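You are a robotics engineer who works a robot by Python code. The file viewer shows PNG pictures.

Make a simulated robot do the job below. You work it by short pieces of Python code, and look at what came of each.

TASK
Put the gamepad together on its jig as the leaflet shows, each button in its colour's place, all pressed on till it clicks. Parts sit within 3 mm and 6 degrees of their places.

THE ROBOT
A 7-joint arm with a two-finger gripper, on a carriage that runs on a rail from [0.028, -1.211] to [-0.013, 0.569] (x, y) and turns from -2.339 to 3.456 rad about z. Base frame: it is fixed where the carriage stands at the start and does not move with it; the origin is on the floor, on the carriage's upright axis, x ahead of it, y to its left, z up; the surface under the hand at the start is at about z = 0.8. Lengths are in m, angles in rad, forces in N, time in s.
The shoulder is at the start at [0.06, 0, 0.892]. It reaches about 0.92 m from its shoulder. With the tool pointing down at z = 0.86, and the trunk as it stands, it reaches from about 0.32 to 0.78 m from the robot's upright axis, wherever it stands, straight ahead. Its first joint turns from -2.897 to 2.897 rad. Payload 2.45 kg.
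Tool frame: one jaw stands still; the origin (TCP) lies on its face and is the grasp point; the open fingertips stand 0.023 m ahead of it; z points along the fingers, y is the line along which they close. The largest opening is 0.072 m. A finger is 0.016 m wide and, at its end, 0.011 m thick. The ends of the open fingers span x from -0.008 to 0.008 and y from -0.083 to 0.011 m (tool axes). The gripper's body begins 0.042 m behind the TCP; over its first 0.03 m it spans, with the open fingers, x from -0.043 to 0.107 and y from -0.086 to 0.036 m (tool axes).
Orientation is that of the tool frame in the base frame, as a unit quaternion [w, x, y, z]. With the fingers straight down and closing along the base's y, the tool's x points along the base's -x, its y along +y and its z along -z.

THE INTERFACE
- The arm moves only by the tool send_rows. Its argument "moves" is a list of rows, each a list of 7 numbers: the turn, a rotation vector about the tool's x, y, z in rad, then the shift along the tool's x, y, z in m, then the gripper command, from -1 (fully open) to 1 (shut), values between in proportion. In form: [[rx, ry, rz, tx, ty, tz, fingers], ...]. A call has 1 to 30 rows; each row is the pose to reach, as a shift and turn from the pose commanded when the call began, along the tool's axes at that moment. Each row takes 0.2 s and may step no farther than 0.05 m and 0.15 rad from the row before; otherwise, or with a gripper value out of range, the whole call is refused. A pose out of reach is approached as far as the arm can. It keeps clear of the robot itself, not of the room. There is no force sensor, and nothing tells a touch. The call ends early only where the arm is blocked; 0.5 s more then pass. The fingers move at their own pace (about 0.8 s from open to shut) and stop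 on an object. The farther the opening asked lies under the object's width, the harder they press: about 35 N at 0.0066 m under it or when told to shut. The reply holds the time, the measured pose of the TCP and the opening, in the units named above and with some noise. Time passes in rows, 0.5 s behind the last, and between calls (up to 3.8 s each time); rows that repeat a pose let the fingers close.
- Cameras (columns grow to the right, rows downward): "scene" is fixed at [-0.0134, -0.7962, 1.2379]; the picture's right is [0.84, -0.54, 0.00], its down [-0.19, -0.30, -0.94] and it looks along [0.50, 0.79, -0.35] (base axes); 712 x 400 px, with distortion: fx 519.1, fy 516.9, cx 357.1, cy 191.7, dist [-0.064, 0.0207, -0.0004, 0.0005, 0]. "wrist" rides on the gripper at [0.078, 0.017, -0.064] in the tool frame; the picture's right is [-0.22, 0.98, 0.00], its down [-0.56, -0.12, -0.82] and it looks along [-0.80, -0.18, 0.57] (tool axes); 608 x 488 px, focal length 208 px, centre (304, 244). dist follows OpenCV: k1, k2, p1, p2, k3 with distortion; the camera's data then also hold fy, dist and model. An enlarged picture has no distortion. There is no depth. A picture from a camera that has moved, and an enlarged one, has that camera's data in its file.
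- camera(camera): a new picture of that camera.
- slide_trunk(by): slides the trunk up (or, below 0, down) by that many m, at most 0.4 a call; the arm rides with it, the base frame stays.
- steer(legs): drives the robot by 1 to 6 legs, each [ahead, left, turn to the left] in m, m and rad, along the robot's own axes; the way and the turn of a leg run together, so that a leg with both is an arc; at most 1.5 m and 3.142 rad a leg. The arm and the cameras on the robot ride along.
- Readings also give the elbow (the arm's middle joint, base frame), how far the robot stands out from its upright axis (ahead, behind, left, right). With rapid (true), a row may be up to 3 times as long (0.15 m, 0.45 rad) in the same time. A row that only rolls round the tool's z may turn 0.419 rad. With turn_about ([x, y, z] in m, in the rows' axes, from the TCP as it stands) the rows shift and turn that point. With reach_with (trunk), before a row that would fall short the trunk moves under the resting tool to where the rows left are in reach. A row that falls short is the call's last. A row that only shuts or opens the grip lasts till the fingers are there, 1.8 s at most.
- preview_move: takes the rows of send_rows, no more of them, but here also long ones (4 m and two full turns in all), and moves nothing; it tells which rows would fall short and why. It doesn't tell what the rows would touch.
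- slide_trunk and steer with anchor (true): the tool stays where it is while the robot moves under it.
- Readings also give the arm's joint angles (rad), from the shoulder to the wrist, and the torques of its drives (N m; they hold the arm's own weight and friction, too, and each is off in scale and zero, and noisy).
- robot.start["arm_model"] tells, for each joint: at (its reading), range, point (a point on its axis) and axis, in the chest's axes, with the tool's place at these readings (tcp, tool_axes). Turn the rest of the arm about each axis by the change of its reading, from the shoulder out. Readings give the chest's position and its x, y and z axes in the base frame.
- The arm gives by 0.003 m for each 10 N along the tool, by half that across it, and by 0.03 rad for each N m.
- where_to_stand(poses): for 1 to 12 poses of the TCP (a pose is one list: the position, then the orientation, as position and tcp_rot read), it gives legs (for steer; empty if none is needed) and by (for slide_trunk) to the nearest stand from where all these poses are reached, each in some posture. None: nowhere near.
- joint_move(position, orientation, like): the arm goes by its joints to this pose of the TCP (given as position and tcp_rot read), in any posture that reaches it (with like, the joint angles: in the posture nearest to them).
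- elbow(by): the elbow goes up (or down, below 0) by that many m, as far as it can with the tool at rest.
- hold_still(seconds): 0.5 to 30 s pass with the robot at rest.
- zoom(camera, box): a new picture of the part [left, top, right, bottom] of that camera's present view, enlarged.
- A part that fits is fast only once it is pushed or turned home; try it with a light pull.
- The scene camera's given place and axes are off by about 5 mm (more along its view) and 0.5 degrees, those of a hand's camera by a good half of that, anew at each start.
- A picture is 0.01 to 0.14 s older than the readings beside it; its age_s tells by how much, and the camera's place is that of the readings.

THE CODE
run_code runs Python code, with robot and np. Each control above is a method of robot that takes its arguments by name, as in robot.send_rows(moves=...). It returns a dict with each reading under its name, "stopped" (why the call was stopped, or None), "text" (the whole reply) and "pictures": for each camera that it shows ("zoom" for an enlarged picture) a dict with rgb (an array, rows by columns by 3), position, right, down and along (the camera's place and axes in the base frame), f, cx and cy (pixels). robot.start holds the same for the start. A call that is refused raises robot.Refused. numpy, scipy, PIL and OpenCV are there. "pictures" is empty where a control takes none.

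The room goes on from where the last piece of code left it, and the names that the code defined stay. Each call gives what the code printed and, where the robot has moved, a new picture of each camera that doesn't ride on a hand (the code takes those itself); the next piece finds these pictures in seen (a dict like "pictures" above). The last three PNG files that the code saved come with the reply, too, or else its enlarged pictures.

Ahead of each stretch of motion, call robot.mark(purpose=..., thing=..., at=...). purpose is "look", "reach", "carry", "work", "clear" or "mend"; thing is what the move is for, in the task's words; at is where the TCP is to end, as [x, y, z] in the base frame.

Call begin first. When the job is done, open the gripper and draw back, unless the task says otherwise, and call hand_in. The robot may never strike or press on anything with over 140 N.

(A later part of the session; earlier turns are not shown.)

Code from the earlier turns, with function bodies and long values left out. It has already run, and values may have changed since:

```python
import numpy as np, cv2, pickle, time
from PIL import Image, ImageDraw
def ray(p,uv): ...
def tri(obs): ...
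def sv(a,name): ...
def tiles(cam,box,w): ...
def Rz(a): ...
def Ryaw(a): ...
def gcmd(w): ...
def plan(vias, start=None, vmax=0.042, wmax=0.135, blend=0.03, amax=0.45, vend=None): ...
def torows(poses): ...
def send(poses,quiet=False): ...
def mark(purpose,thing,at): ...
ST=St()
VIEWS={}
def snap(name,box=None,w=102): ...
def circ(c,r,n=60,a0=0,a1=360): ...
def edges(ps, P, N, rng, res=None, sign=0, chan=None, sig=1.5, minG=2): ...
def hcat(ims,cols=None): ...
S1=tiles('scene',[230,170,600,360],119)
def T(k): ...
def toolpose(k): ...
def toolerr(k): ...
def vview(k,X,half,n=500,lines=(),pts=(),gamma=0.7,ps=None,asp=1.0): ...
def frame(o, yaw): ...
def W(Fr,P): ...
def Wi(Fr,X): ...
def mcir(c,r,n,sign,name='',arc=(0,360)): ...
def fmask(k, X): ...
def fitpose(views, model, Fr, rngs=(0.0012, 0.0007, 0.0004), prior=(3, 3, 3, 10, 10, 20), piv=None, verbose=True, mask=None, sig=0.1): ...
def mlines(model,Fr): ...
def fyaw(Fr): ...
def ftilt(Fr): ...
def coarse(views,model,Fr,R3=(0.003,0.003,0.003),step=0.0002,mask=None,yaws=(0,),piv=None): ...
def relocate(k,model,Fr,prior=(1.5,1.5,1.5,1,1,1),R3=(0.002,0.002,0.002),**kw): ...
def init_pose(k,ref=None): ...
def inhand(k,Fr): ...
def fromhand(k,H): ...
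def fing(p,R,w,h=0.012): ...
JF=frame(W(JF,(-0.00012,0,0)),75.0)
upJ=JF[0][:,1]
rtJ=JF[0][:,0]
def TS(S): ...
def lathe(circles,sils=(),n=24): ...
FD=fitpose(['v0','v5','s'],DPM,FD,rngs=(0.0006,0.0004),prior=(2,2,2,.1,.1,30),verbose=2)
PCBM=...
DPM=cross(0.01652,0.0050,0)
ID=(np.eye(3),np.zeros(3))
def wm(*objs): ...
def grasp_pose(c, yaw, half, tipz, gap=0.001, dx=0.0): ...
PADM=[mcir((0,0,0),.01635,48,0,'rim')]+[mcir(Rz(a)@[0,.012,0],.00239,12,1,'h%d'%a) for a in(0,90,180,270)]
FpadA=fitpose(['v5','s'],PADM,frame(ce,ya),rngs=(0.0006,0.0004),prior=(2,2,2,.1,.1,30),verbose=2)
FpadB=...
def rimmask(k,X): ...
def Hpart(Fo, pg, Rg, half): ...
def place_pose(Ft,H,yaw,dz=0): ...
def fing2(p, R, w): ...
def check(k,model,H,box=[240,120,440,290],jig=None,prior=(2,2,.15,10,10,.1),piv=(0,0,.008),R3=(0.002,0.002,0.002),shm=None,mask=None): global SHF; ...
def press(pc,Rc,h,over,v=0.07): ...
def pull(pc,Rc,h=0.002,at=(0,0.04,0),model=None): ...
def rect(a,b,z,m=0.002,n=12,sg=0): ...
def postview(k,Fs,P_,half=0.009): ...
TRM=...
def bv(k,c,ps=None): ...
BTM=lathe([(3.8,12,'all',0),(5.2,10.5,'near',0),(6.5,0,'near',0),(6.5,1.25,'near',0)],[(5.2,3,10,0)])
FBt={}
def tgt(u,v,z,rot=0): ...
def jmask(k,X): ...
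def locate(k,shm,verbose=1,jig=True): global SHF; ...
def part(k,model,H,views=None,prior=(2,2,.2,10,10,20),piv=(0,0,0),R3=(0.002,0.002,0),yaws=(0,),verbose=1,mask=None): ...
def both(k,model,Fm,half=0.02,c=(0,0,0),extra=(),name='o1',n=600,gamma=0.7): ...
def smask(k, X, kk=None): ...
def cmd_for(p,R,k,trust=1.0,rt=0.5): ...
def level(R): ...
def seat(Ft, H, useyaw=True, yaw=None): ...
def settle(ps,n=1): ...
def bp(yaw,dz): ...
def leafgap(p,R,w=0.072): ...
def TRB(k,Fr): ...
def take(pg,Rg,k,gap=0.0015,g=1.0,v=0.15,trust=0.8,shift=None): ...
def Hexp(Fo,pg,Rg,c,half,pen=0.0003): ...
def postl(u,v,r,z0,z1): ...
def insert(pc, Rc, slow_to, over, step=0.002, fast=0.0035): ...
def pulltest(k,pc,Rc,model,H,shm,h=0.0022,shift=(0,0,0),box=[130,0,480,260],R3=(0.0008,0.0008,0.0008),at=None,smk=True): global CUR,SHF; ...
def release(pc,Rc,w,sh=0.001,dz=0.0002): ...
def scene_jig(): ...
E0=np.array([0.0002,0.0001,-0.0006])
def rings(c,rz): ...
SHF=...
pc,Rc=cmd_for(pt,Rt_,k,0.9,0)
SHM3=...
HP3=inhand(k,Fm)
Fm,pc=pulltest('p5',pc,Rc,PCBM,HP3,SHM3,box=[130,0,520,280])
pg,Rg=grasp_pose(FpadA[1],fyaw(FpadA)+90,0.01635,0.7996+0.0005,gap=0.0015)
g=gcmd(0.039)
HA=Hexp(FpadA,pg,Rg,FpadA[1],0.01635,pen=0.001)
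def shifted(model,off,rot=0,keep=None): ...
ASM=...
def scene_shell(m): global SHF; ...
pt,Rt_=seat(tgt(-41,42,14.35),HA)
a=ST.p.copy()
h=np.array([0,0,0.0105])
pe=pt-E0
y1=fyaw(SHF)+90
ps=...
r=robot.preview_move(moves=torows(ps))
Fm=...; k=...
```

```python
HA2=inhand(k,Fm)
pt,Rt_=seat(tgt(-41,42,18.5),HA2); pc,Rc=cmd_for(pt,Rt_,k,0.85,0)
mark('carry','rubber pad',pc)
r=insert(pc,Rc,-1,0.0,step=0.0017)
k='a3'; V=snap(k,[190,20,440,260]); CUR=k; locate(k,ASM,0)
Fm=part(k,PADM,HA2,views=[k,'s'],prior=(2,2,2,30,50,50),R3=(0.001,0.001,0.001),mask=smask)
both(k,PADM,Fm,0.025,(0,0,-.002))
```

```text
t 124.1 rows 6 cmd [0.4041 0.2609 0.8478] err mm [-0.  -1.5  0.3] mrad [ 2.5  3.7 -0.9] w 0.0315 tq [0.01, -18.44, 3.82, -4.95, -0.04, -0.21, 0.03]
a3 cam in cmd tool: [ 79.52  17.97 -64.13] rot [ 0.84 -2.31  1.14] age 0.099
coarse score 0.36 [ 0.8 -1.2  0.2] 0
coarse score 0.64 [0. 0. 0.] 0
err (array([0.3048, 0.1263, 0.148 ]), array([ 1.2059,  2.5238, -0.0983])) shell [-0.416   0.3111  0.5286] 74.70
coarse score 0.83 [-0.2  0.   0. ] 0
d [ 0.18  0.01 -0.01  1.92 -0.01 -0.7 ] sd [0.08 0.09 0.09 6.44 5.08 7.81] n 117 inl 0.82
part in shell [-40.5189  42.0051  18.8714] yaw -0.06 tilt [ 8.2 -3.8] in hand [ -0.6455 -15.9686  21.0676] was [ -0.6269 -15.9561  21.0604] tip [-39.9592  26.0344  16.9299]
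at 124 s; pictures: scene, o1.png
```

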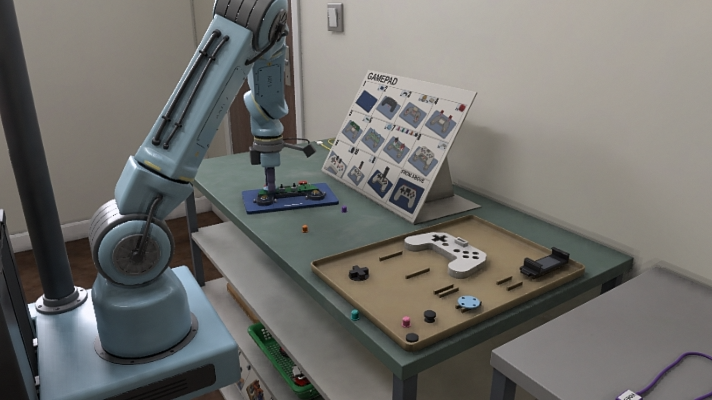

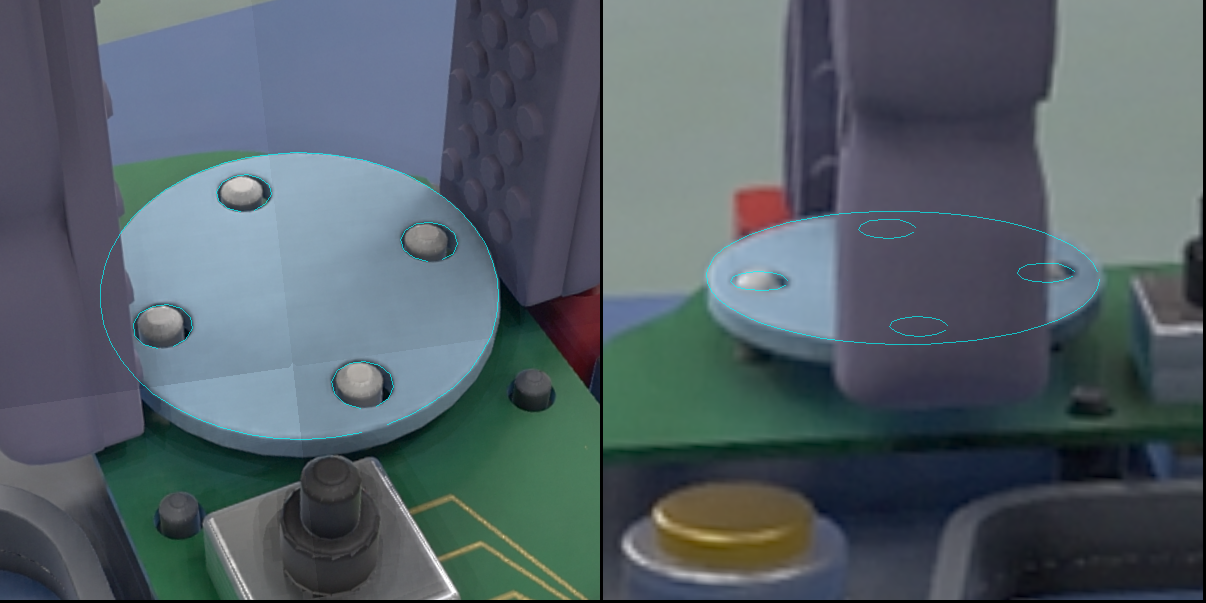

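```python
g=gcmd(0.039); a=ST.p.copy(); Ty=Rc[:,1]
mark('work','rubber pad',a-0.0217*Ty-[0,0,0.002])
pp_=a-0.0217*Ty-0.0010*rtJ
ps=[(a,Rc,g),(a+0.0008*Ty,Rc,g)]+plan([(a+0.0008*Ty+[0,0,0.008],Rc,g,0.25),(pp_+[0,0,0.008],Rc,g,0.3),(pp_+[0,0,0.004],Rc,g,0.15)],start=(a+0.0008*Ty,Rc,g),blend=0.004)
send(settle(ps))
k='a4'; V=snap(k,[190,20,440,260]); CUR=k; locate(k,ASM,0)
def pinmask(k,X): return smask(k,X)
def padfit(k,u,z=14.35):
    F_=tgt(u,42,z); F_=coarse([k,'s'],PADM,F_,(0.0008,0.0008,0.002),mask=smask); F_=fitpose([k,'s'],PADM,F_,rngs=(0.0005,0.0004),prior=(1,1,1,20,20,30),mask=smask)
    p,R=toolpose(k); print('pad',Wi(SHF,F_[1])*1e3,'yaw %.2f'%(fyaw(F_)-fyaw(SHF)),ftilt(F_),'tip',Wi(SHF,p+R@[0,0,.023])*1e3); return F_
Fm=padfit(k,-41)
both(k,PADM,Fm,0.025,(0,0,0))
```

```text
t 125.9 rows 7 cmd [0.409  0.282  0.8518] err mm [ 0.7 -1.5 -0.2] mrad [ 2.5  3.7 -0.9] w 0.0388 tq [0.17, -20.01, 4.17, -4.84, 0.04, -0.25, 0.02]
a4 cam in cmd tool: [ 80.36  17.48 -64.53] rot [ 1.03 -2.12  0.62] age 0.1
coarse score 0.42 [ 1.2 -1.2  0.8] 0
coarse score 0.67 [0.  0.2 0. ] 0
err (array([ 0.8336,  0.5078, -0.161 ]), array([ 1.4937,  2.6592, -0.6831])) shell [-0.4382  0.4258  0.5383] 74.71
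coarse score 0.89 [-0.  -0.2  0.4] 0
d [ 0.08  0.   -0.11  3.6  -1.17 -4.69] sd [0.07 0.06 0.07 5.42 5.43 9.02] n 145 inl 0.83
pad [-40.9198  41.8025  14.6443] yaw -0.27 [-2.1 -3.2] tip [-40.4237  48.1286  20.61  ]
at 126 s; pictures: scene, o1.png
```

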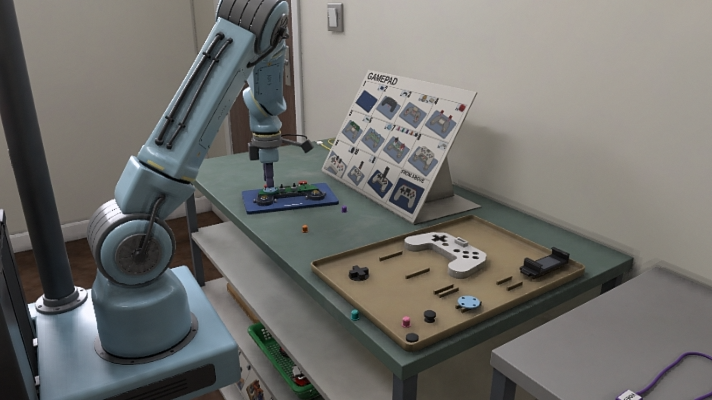

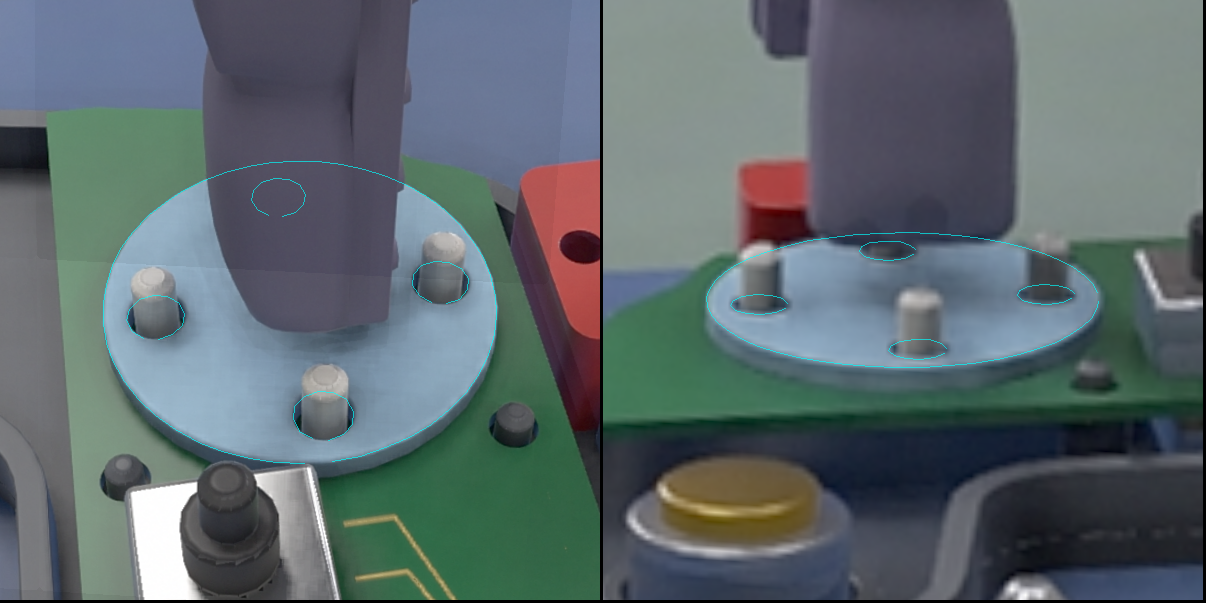

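```python
pc=ST.p-[0,0,0.0057]-0.0004*rtJ-0.0003*upJ
r=insert(pc,Rc,0.0005,0.008,step=0.0025)
k='a5'; V=snap(k,[190,20,440,260]); CUR=k; locate(k,ASM,0)
Fm=padfit(k,-41)
both(k,None,Fm,0.025,(0,0,0))
```

```text
t 127.4 rows 7 cmd [0.4085 0.2818 0.8381] err mm [-0.3 -0.1  9.6] mrad [-0.3 -2.   1.1] w 0.0388 tq [-1.56, -11.08, 2.01, -1.15, 0.15, -0.94, 0.01]
a5 cam in cmd tool: [ 79.18  16.37 -73.03] rot [0.83 3.68 1.25] age 0.101
coarse score 0.41 [1.2 0.  0.8] 0
coarse score 0.65 [0. 0. 0.] 0
err (array([0.1441, 0.6444, 7.657 ]), array([ 0.0089, -2.9198, -0.5493])) shell [-0.4372  0.4081  0.5459] 74.63
coarse score 0.90 [-0.  -0.2  0. ] 0
d [ 0.07  0.05  0.05  1.8  -2.38 -6.3 ] sd [0.07 0.06 0.07 5.57 5.23 8.72] n 146 inl 0.88
pad [-40.935   41.8506  14.4031] yaw -0.36 [-2.8 -1.1] tip [-41.4585  47.7369  14.7201]
at 127 s; pictures: scene, o1.png
```

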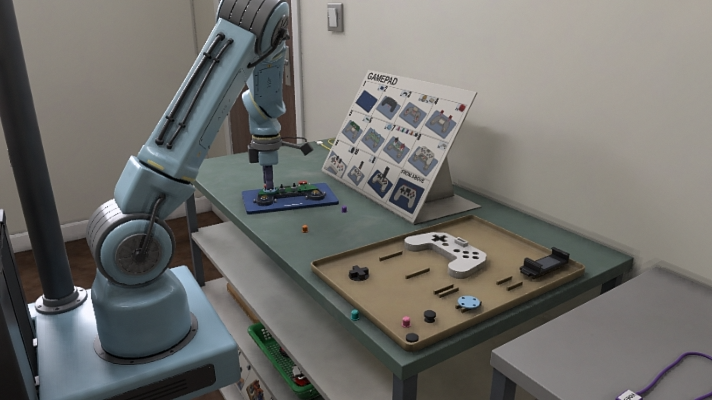

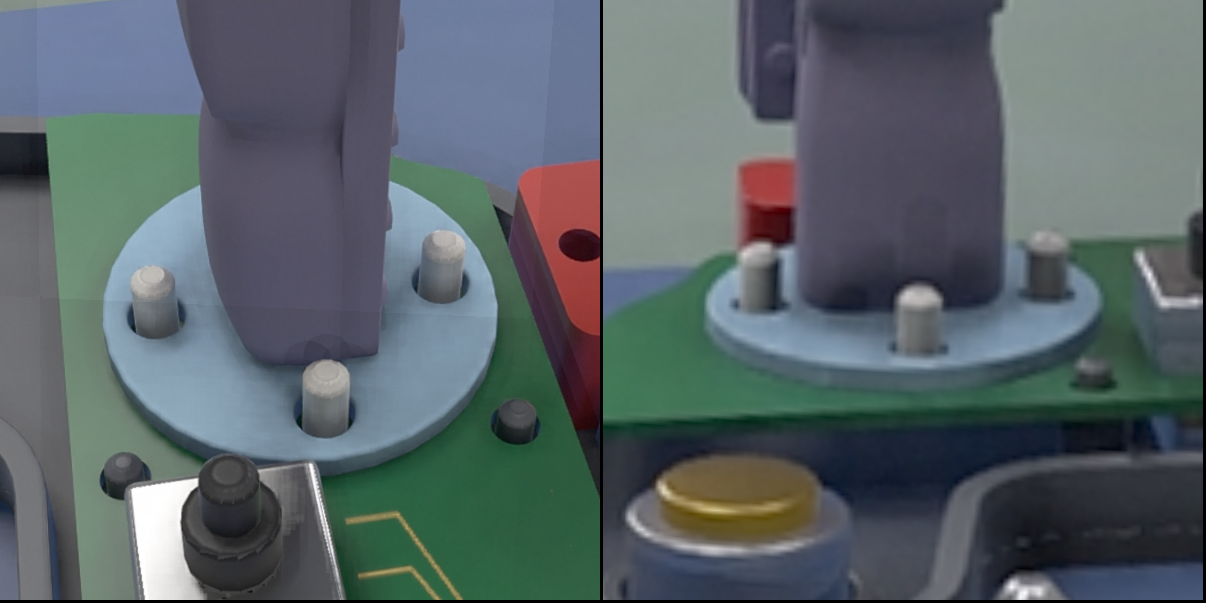

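```python
pg,Rg=grasp_pose(FpadB[1],fyaw(FpadB)+90,0.01635,FpadB[1][2]-0.0022+0.0004,gap=0.0015)
mark('clear','rubber pad',pc+[0,0,0.035])
a=pc.copy(); g=ST.g
ps=settle(plan([(a+[0,0,0.028],ST.R,g,0.45),(a+[0.005,-0.04,0.06],Ryaw(158),g),(pg-E0+[-0.005,0.05,0.06],Ryaw(96),g),(pg-E0+[0,0,0.025],Rg,g,0.6),(pg-E0+[0,0,0.007],Rg,g,0.2)]))
r=robot.preview_move(moves=torows(ps)); print(len(ps),r['text'])
if 'every row' in r['text']:
    mark('reach','rubber pad',pg)
    send(ps)
    k='a6'; V=snap(k,[60,60,608,270]); init_pose(k); sv(V['full']['rgb'],'l1')
    relocate(k,wm((PADM,FpadB),(DPM,FD)),ID,verbose=1); print(toolerr(k),ST.last['joint angles'])
    sv(vview(k,FpadB[1],0.03,700,mlines(PADM,FpadB))[0],'o1')
    scene_shell(ASM); F_=fitpose(['s'],PADM,tgt(-40.93,41.85,14.4),rngs=(0.0005,0.0004),prior=(1,.01,1,.1,.1,30)); print(Wi(SHF,F_[1])*1e3)
    F_=fitpose(['s'],PCBM[:4],tgt(0,41.5,12.15),rngs=(0.0005,0.0004),prior=(1,.01,1,.1,.1,30)); print(Wi(SHF,F_[1])*1e3)
```

```text
22 every row is in reach
t 132.0 rows 22 cmd [ 0.461  -0.3194  0.8417] err mm [-0.2 -1.2  0.4] mrad [2.8 0.  1.9] w 0.0388 tq [-0.24, -23.89, 2.94, -5.41, 0.03, -0.2, 0.03]
a6 cam in cmd tool: [ 79.47  17.26 -64.86] rot [ 1.22 -2.1  -0.56] age 0.122
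coarse score 0.53 [-0.4 -0.6  0. ] 0
d [-0.07 -0.29  0.33  0.02 -0.02 -0.  ] sd [0.19 0.28 0.36 0.99 0.99 0.99] n 85 inl 0.99
(array([ 0.3971, -0.2211,  0.6391]), array([ 2.1087, -1.1529,  0.5619])) [1.031, 0.614, 0.513, 1.751, -0.649, 1.023, -2.222]
coarse score 0.89 [ 0.  -0.2  0. ] 0
shell [-0.2667  0.3727  0.5468] 74.67241291327582
d [-0.09  0.    0.22  0.   -0.   -1.07] sd [ 0.08  0.01  0.05  0.1   0.1  10.13] n 94 inl 0.85
[-41.0175  41.85    14.6215]
d [0.07 0.   0.1  0.   0.   2.48] sd [0.13 0.01 0.04 0.1  0.1  3.48] n 118 inl 0.92
[ 0.0748 41.5    12.2454]
at 132 s; pictures: scene, l1.png, o1.png
```

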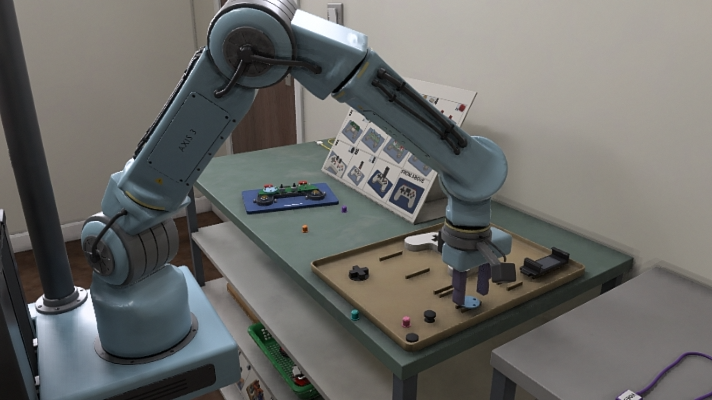

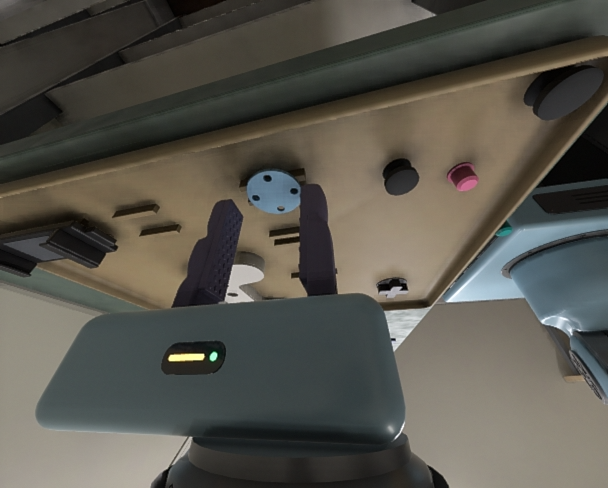

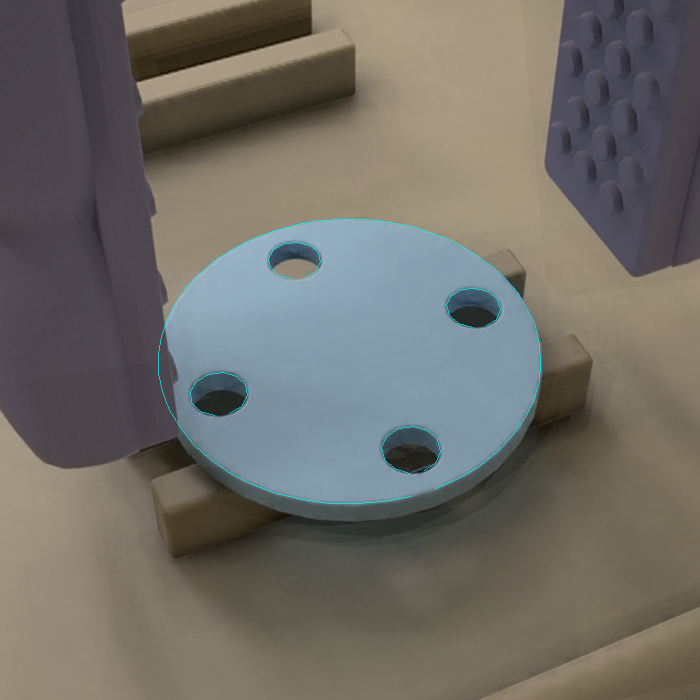

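```python
VIEWS['s']['tiles']=S1
for nm,c,vs in (('pink',(0.3705,-0.306,0.8036),['v0','v1','s','m1']),('teal',(0.321,-0.2485,0.7996),['v0','s','m1'])):
    F_=coarse(vs,BTM,frame(c,0),(0.004,0.004,0.001)); FBt[nm]=fitpose(vs,BTM,F_,rngs=(0.0006,0.0004),prior=(2,2,2,.1,.1,.1)); print(nm,FBt[nm][1])
relocate(k,wm((PADM,FpadB),(BTM,FBt['pink'])),ID,R3=(0.001,0.001,0.001)); print(toolerr(k))
cC1=np.array([0.407,-0.3135,0.8036]); cC2=np.array([0.3525,-0.3455,0.8036])
rz=[(8,0),(8,1),(4.5,3),(4.5,8),(8.7,10),(8.7,13.5)]
def bv(k,c): return vview(k,c+[0,0,.007],0.014,400,lines=[circ(c+[0,0,z*1e-3],r*1e-3) for r,z in rz],gamma=0.55)[0]
sv(hcat([bv(q,c) for c in(cC1,cC2) for q in ('a6','s','m1')],3),'o1')
```

```text
coarse score 0.88 [ 0.6 -0.4  0. ] 0
d [ 0.03  0.07 -0.08 -0.    0.    0.  ] sd [0.04 0.03 0.04 0.1  0.1  0.1 ] n 428 inl 0.82
pink [ 0.3702 -0.3066  0.8035]
coarse score 0.81 [-0.8 -0.8  0. ] 0
d [ 0.07  0.01 -0.17  0.    0.   -0.  ] sd [0.04 0.04 0.05 0.1  0.1  0.1 ] n 293 inl 0.85
teal [ 0.3202 -0.2478  0.7994]
coarse score 0.95 [ 0.   0.4 -0.2] 0
d [ 0.08 -0.18  0.03  0.08  0.45 -0.64] sd [0.15 0.12 0.12 0.98 0.82 0.76] n 194 inl 0.91
(array([ 0.2978, -0.4306,  0.8119]), array([ 2.0324, -1.6012,  1.1999]))
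at 132 s; pictures: o1.png
```

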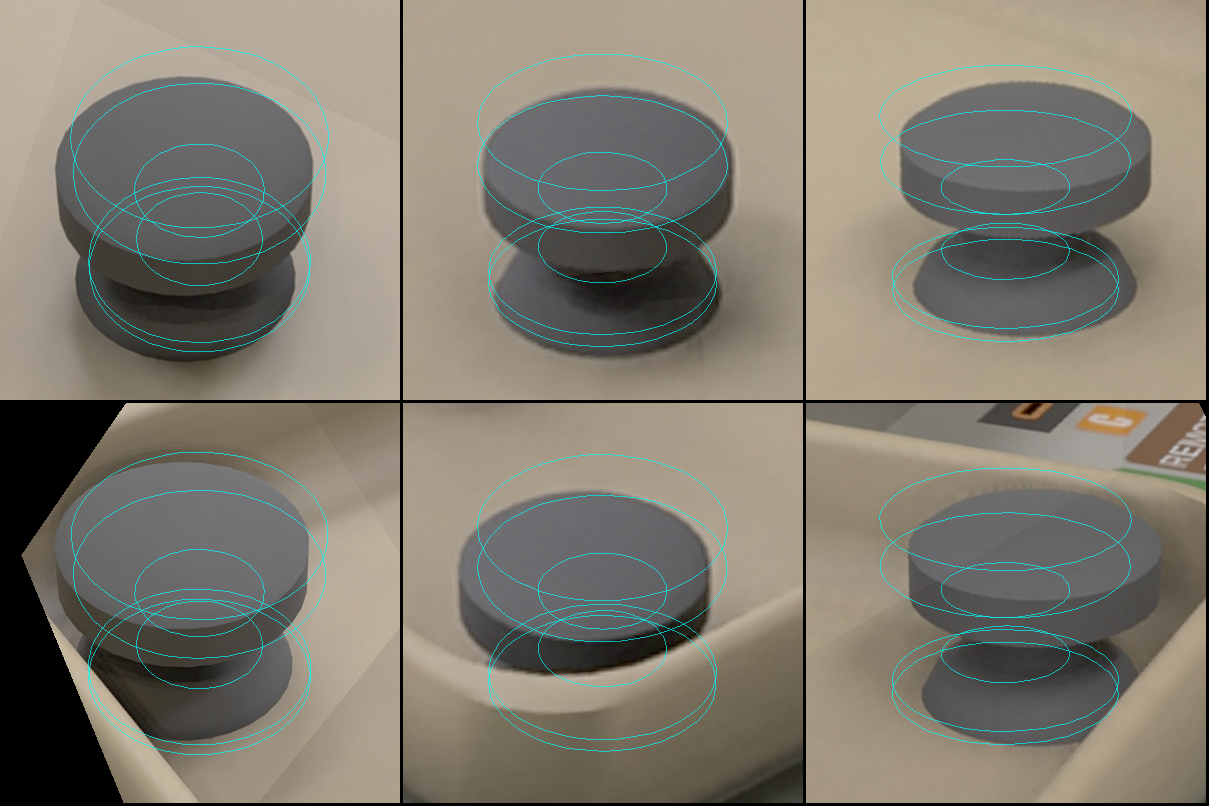

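```python
CAPM=lathe([(8.8,11.8,'all',0),(8.8,8.3,'near',0),(7.8,0,(-60,66),0)],[(8.8,8.8,11.3,0)])
FC=[]
for c,vs in ((cC1+[-0.001,-0.0012,0],['a6','s','v0','v1','m1']),(cC2+[-0.0015,0.0005,0],['a6','v0','v1','m1'])):
    F_=coarse(vs,CAPM,frame(c,0),(0.002,0.002,0.001)); FC.append(fitpose(vs,CAPM,F_,rngs=(0.0006,0.0004),prior=(2,2,2,.1,.1,.1),verbose=2 if len(FC)==0 else 1)); print(FC[-1][1])
pg,Rg=grasp_pose(FpadB[1],fyaw(FpadB)+90,0.01635,FpadB[1][2]-0.0022,gap=0.0012)
pc,Rc=cmd_for(pg,Rg,k,0.75,0); g=gcmd(0.0356)
ps=plan([(pc+[0,0,0.004],Rc,g,0.06),(pc,Rc,g,0.06)],blend=0.002); p2_=pc-Rc[:,1]*0.001
send(ps+[(p2_,Rc,g),(p2_,Rc,1)])
HA=Hexp(FpadB,pg,Rg,FpadB[1],0.01635,pen=0.0004); HA[1][2]+=0.0003
pt,Rt_=seat(tgt(41,42,14.55),HA)
a=ST.p.copy(); h=np.array([0,0,0.0102]); pe=pt-E0; y1=fyaw(SHF)+90
ps=settle(plan([(a+[0,0,0.022],ST.R,1,0.35),(a+[0.002,0.05,0.06],Ryaw(96),1),(pe+[-0.004,-0.04,0.052],Ryaw(y1-4),1),(pe+h+[0,0,0.018],Rt_,1,0.6),(pe+h,Rt_,1,0.2)]))
r=robot.preview_move(moves=torows(ps)); print(len(ps),r['text'],ST.last['grip_width'],min(leafgap(p,R,0.035) for p,R,g in ps))
if 'every row' in r['text'] and 0.028<ST.last['grip_width']<0.033:
    mark('carry','rubber pad',pt)
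    send(ps)
    k='a7'; V=snap(k,[150,20,560,280]); CUR=k; locate(k,ASM,0); sv(V['full']['rgb'],'l1')
    Fm=part(k,PADM,HA,views=[k,'s'],prior=(2,2,2,30,50,50),R3=(0.002,0.0015,0.001),yaws=(-3,-1.5,0,1.5,3),mask=smask)
    pinsR=[l for d in((0,12),(12,0),(0,-12),(-12,0)) for l in postl(41+d[0],42+d[1],1.85,12.2,18.7)]
    both(k,PADM,Fm,0.025,(0,0,-.004),pinsR)
```

```text
coarse score 0.87 [ 0.   0.4 -0.2] 0
d [ 0.05 -0.01 -0.08  0.    0.   -0.  ] sd [0.04 0.03 0.04 0.1  0.1  0.1 ] n 417 inl 0.84
   a6 c8.8_11.8 23 / 24 med -0.04 inl 0.96
   a6 c8.8_8.3 24 / 24 med -0.01 inl 0.96
   a6 c7.8_0.0 24 / 24 med -0.02 inl 1.00
   a6 s8.8_-1 6 / 6 med -0.04 inl 1.00
   a6 s8.8_1 6 / 6 med -0.05 inl 1.00
   s c8.8_11.8 24 / 24 med 0.00 inl 0.67
   s c8.8_8.3 23 / 24 med 0.06 inl 0.83
   s c7.8_0.0 24 / 24 med -0.04 inl 0.96
   s s8.8_-1 6 / 6 med -0.08 inl 0.83
   s s8.8_1 6 / 6 med -0.05 inl 1.00
   v0 c8.8_11.8 23 / 24 med -0.03 inl 0.91
   v0 c8.8_8.3 24 / 24 med -0.00 inl 0.75
   v0 c7.8_0.0 24 / 24 med -0.00 inl 0.92
   v0 s8.8_-1 6 / 6 med 0.00 inl 1.00
   v0 s8.8_1 6 / 6 med -0.06 inl 1.00
   v1 c8.8_11.8 24 / 24 med -0.04 inl 0.67
   v1 c8.8_8.3 24 / 24 med 0.06 inl 0.88
   v1 c7.8_0.0 24 / 24 med -0.01 inl 1.00
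   v1 s8.8_-1 6 / 6 med -0.06 inl 1.00
   v1 s8.8_1 6 / 6 med -0.01 inl 1.00
   m1 c8.8_11.8 24 / 24 med 0.03 inl 0.79
   m1 c8.8_8.3 24 / 24 med -0.03 inl 0.96
   m1 c7.8_0.0 24 / 24 med -0.14 inl 0.25
   m1 s8.8_-1 6 / 6 med -0.13 inl 0.33
   m1 s8.8_1 6 / 6 med 0.06 inl 1.00
[ 0.4064 -0.3148  0.8033]
coarse score 0.81 [ 0.8 -0.4 -0.2] 0
d [ 0.09  0.02 -0.11 -0.    0.    0.  ] sd [0.04 0.04 0.05 0.1  0.1  0.1 ] n 322 inl 0.82
[ 0.3506 -0.3459  0.8033]
t 134.0 rows 6 cmd [ 0.4622 -0.319   0.8333] err mm [-0.9 -0.4  0.2] mrad [ 1.4 -1.4  3.1] w 0.0024 tq [-0.57, -22.45, 3.16, -4.6, 0.23, -0.17, 0.01]
21 every row is in reach 0.0024 0.04491976622330049
at 134 s; pictures: scene
```

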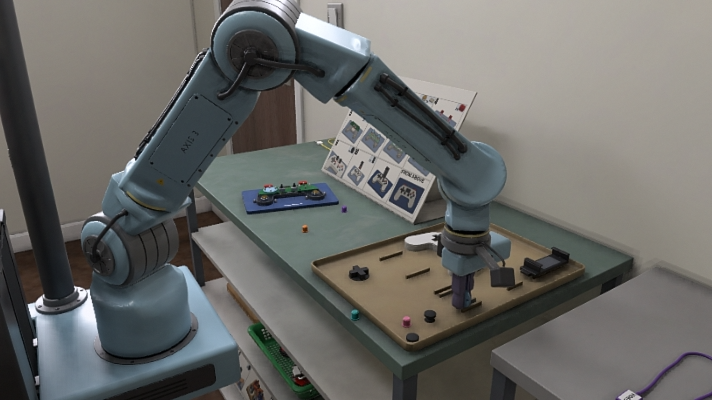

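```python
k='a7'; V=snap(k,[190,110,400,290]); init_pose(k,'a6'); sv(V['full']['rgb'],'l1')
VIEWS['s']['tiles']=tiles('scene',[410,265,529,332],119)
p_,R_=toolpose(k)
sv(hcat([vview(q,p_+R_@[0,0,0.008],0.03,600)[0] for q in(k,'s')]),'o1')
```

```text
a7 cam in cmd tool: [ 78.63  16.47 -65.62] rot [ 2.13 -0.32 -2.05] age 0.107
at 134 s; pictures: l1.png, o1.png
```

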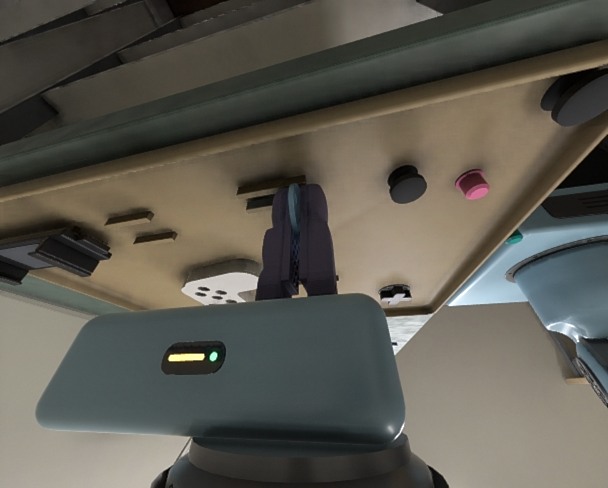

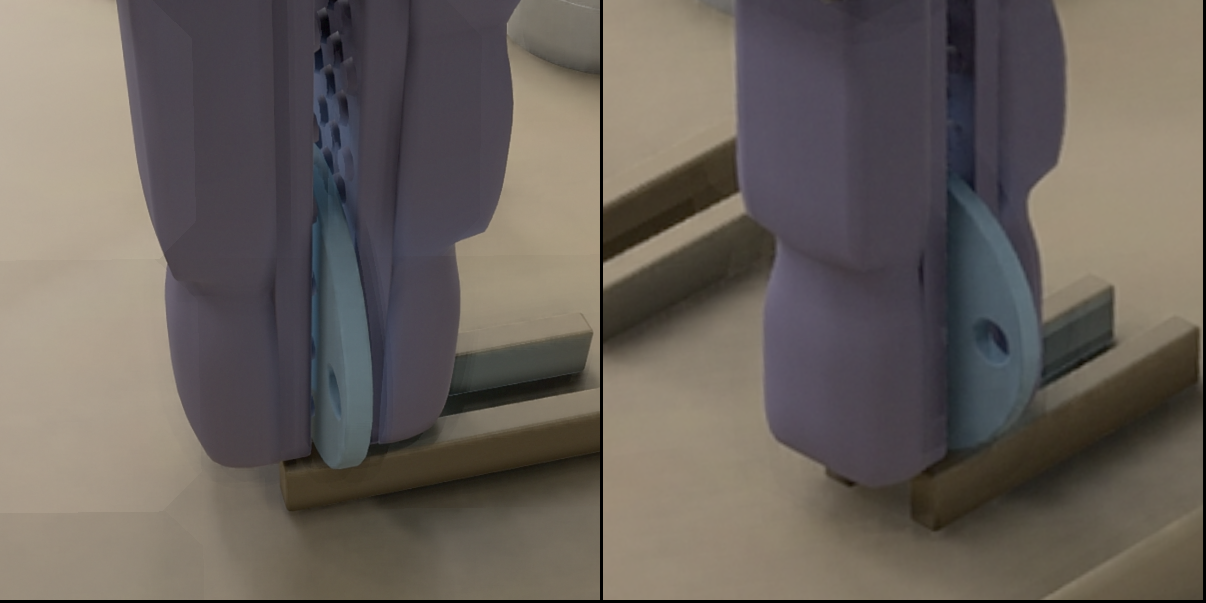

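```python
ims=[vview(k,p_+R_@[0.014,-0.001,0.012],0.009,600,gamma=0.8)[0],vview('s',p_+R_@[0.013,-0.001,0.010],0.009,600,gamma=0.8)[0],
 vview('a6',FpadB[1]+[0,-0.0135,-0.001],0.007,600,gamma=0.7)[0],vview('s',W(SHF,(-.041,.028,.0135)),0.007,600,ps=scene_jig(),gamma=0.7)[0]]
sv(hcat(ims,2),'o1')
VIEWS['s']['tiles']=tiles('scene',[410,265,529,332],119)
```

```text
at 134 s; pictures: o1.png
```

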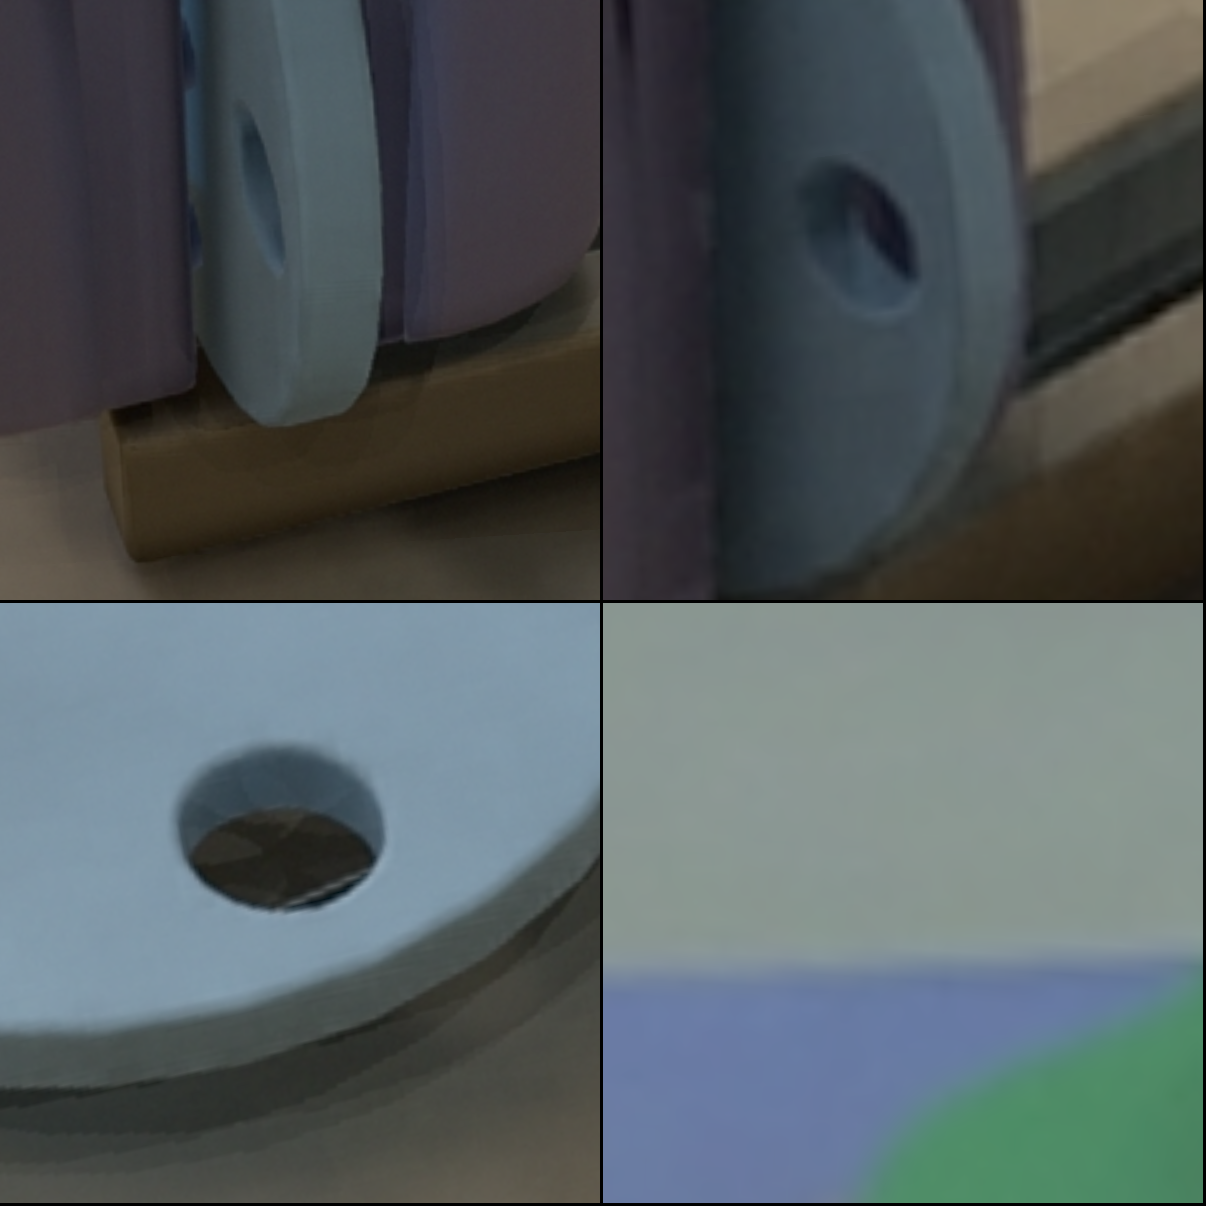

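```python
import matplotlib; matplotlib.use('Agg'); import matplotlib.pyplot as plt
def prof(k,F_,c,r,n=720,sg=0):
    P_,N,_,_=mcir(c,r,n,0); X=W(F_,P_); E,w=edges(T(k),X,N@F_[0].T,0.0004,sign=sg); ok=(w>0)&fmask(k,X)
    a=np.degrees(np.arctan2(N[:,1],N[:,0]))%360; rr=np.linalg.norm((Wi(F_,E)-c)[:,:2],axis=1)*1e3
    return a[ok],rr[ok]
fig,ax=plt.subplots(3,1,figsize=(14,9))
for kk,F_,o in (('a6',FpadB,0),('a1',FpadA,0.2),('v5',FpadA,0.4)):
    a,r_=prof(kk,F_,np.zeros(3),.01635); ax[0].plot(a,r_+o,'.',ms=2,label=kk)
ax[0].set_ylim(16.1,17); ax[0].legend(); ax[0].set_xticks(np.arange(0,361,22.5)); ax[0].grid()
for j,(kk,F_) in enumerate((('a6',FpadB),('a1',FpadA))):
    for i,an in enumerate((0,90,180,270)):
        a,r_=prof(kk,F_,Rz(an)@[0,.012,0],.00239,240,1); ax[1+j].plot(a,r_+0.15*i,'.',ms=3)
    ax[1+j].set_xticks(np.arange(0,361,22.5)); ax[1+j].grid(); ax[1+j].set_ylim(2.25,3)
plt.tight_layout(); plt.savefig('o1.png',dpi=90)
```

```text
Traceback (most recent call last):
  File "code111", line 2, in <module>
    import matplotlib; matplotlib.use('Agg'); import matplotlib.pyplot as plt
    ^^^^^^^^^^^^^^^^^
ModuleNotFoundError: No module named 'matplotlib'
at 134 s; pictures: none, as the robot has not moved
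```

```python
def prof(k,F_,c,r,n=720,sg=0):
    P_,N,_,_=mcir(c,r,n,0); X=W(F_,P_); E,w=edges(T(k),X,N@F_[0].T,0.0004,sign=sg); ok=(w>0)&fmask(k,X)
    a=np.degrees(np.arctan2(N[:,1],N[:,0]))%360; rr=np.linalg.norm((Wi(F_,E)-c)[:,:2],axis=1)*1e3
    return a[ok],rr[ok]
def plotrows(rows,name,h=110,sc=350):
    I=Image.new('RGB',(1300,h*len(rows)),'white'); D=ImageDraw.Draw(I)
    for x in np.arange(0,361,22.5): D.line([(20+x*3.5,0),(20+x*3.5,I.height)],fill=(200,200,200) if x%90 else (120,120,120))
    for i,(nm,a,r_) in enumerate(rows):
        D.text((22,i*h+2),nm,fill='black'); m=np.median(r_)
        for x,y in zip(a,r_):
            Y=i*h+h/2-np.clip((y-m)*sc,-h/2,h/2); D.ellipse([19+x*3.5,Y-1,21+x*3.5,Y+1],fill=(200,0,0) if i%2 else (0,0,200))
    I.save(name+'.png')
rows=[(kk+' rim',*prof(kk,F_,np.zeros(3),.01635)) for kk,F_ in (('a6',FpadB),('a1',FpadA),('v5',FpadA))]
rows+=[('a6 hole %d'%an,*prof('a6',FpadB,Rz(an)@[0,.012,0],.00239,240,1)) for an in (0,90,180,270)]
plotrows(rows,'o1')
```

```text
at 134 s; pictures: o1.png
```

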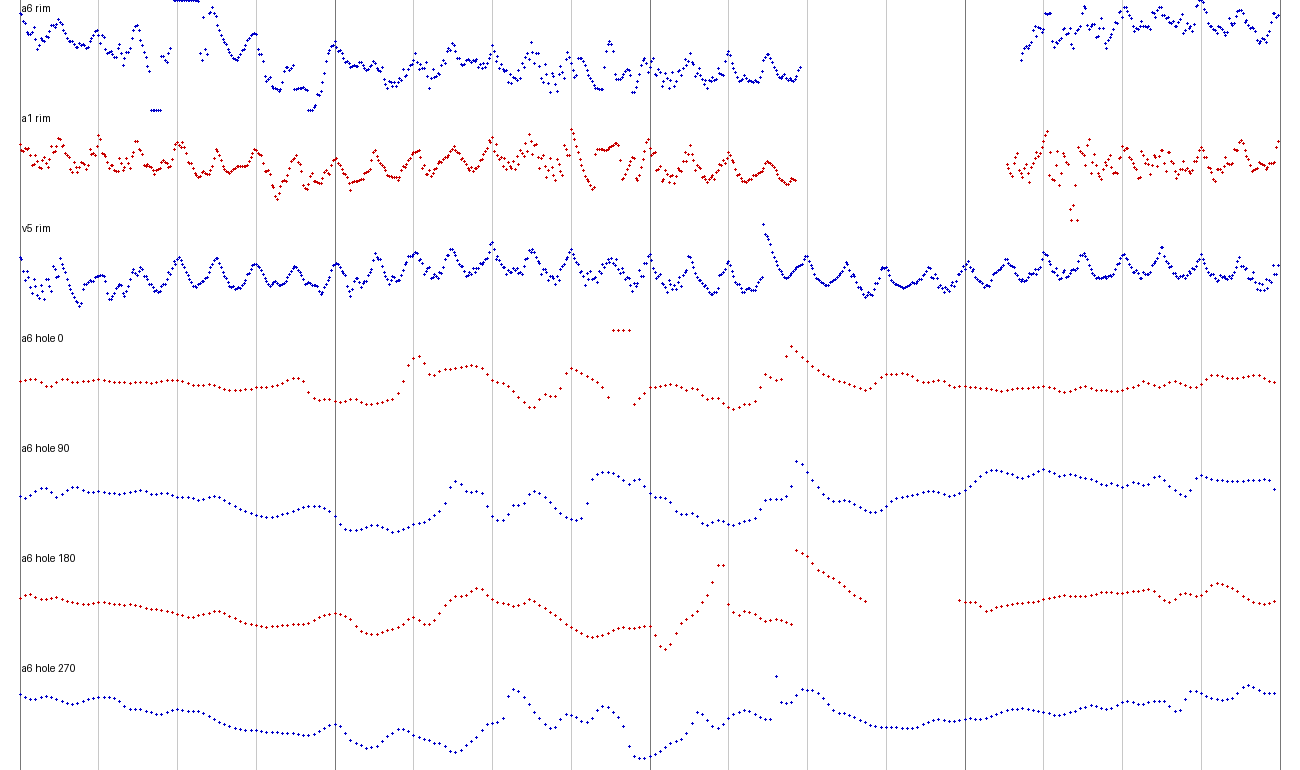

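```python
k='a7'; V=snap(k,[190,110,400,290]); V['tiles']+=tiles('wrist',[380,150,500,215],102)+tiles('wrist',[506,55,608,137],102); init_pose(k)
relocate(k,wm((CAPM,FC[0]),(CAPM,FC[1]),(BTM,FBt['pink'])),ID); p_,R_=toolpose(k); print(toolerr(k),toolerr('a6'))
print('old pad centre in tool',R_.T@(FpadB[1]-p_)*1e3)
Hv=(np.array([[1,0,0],[0,0,1],[0,-1,0.]]),np.array([0,-0.0002,0.0075]))
Fv=fromhand(k,Hv)
sv(hcat([vview(q,p_+R_@[0,0,0.008],0.024,600,mlines(PADM,Fv)+[circ(FpadB[1],.01635)]+fing(p_,R_,0.001))[0] for q in(k,'s')]),'o1')
```

```text
a7 cam in cmd tool: [ 78.63  16.47 -65.62] rot [ 2.13 -0.32 -2.05] age 0.107
coarse score 0.85 [ 0.6 -0.8  0.6] 0
d [ 0.18 -0.12  0.14  0.13  0.17 -0.18] sd [0.14 0.16 0.18 0.93 0.92 0.86] n 256 inl 0.91
(array([-0.1391,  0.5633,  0.8553]), array([ 0.2329, -2.2853,  2.2321])) (array([ 0.2978, -0.4306,  0.8119]), array([ 2.0324, -1.6012,  1.1999]))
old pad centre in tool [  0.8903 -16.3926  21.2338]
at 134 s; pictures: o1.png
```

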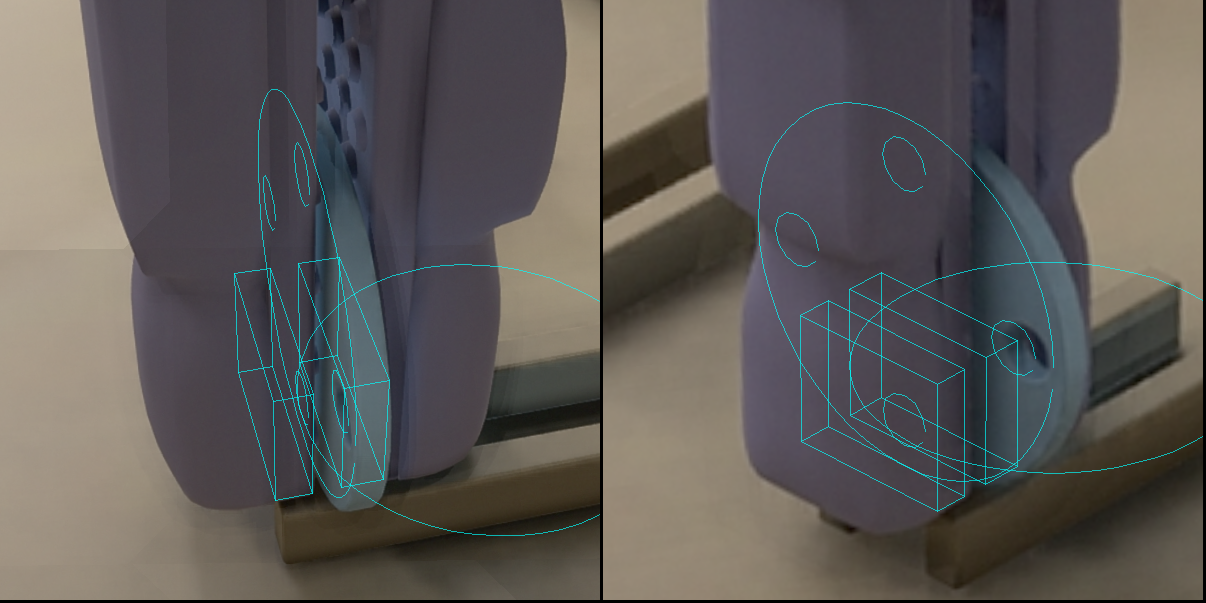

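```python
best=[]
for dx in (1.0,2.0,3.0):
  for dz in (7.5,8.5):
    Fv=fromhand(k,(Hv[0],np.array([dx,-0.2,dz])*1e-3)); 
    P_,N,_,_=PADM[0]; X=W(Fv,P_); 
u=lambda k_,uv,v:ray(v,np.array(uv)+.5)
im,vs_=vview('s',p_+R_@[0,0,0.008],0.024,600); im2,vw_=vview(k,p_+R_@[0,0,0.008],0.024,600)
hc=tri([(vs_,np.array([1027-603,357])+.5),(vw_,np.array([344,420])+.5)]); print('hole in tool',R_.T@(hc[0]-p_)*1e3,hc[1])
# rim point nearest the scene camera's right, on the face plane
def onface(v,uv): d=R_.T@ray(v,np.array(uv)+.5); o=R_.T@(v['position']-p_); return (o+d*((-0.0002-o[1])/d[1]))*1e3
print([onface(vs_,(a-603,b)) for a,b in ((1027,357),(975,160),(1040,260),(1068,370),(1050,440),(1010,475))])
```

```text
hole in tool [13.6848 -0.0183  7.6002] [0. 0.]
[array([13.4759, -0.2   ,  7.735 ]), array([ 7.7507, -0.2   , -8.0564]), array([14.8125, -0.2   , -1.8079]), array([17.9099, -0.2   ,  7.0445]), array([16.0275, -0.2   , 14.395 ]), array([11.6935, -0.2   , 19.5911])]
at 134 s; pictures: none, as the robot has not moved
```

```python
Rl=Ryaw(135); pl=np.array([0.425,-0.005,0.7996+0.0243])-E0*[1,1,0.3]
mark('mend','rubber pad',pl)
a=ST.p.copy()
ps=settle(plan([(a+[0,0,0.02],ST.R,1,0.35),(a+[-0.004,0.04,0.055],Ryaw(96),1),(pl+[0.002,-0.035,0.06],Ryaw(131),1),(pl+[0,0,0.02],Rl,1,0.6),(pl,Rl,1,0.12)]))
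g=gcmd(0.042); Ty=Rl[:,1]
ps+=[(pl,Rl,g),(pl+[0,0,0.005]+0.0004*Ty,Rl,g),(pl+[0,0,0.011],Rl,g),(pl+[0,0,0.012]-0.002*Ty,Rl,g),(pl+[0,0,0.012]-0.004*Ty,Rl,g),(pl+[0,0,0.012]-0.005*Ty,Rl,g),(pl+[0,0,0.012]-0.005*Ty,Rl,g),(pl+[0,0,0.012]-0.005*Ty,Rl,g)]
r=robot.preview_move(moves=torows(ps)); print(len(ps),r['text'])
if 'every row' in r['text']:
    send(ps)
    k='a8'; V=snap(k,[190,110,400,290]); init_pose(k); sv(V['full']['rgb'],'l1')
```

```text
25 every row is in reach
t 139.5 rows 25 cmd [ 0.4283 -0.0016  0.8361] err mm [ 0.3 -1.8  0.8] mrad [-0.3  4.5 -0.5] w 0.0422 tq [0.02, -15.32, 2.41, -4.58, 0.01, -0.04, -0.05]
a8 cam in cmd tool: [ 78.56  16.24 -63.82] rot [-3.66 -5.23  2.05] age 0.112
at 140 s; pictures: scene, l1.png
```

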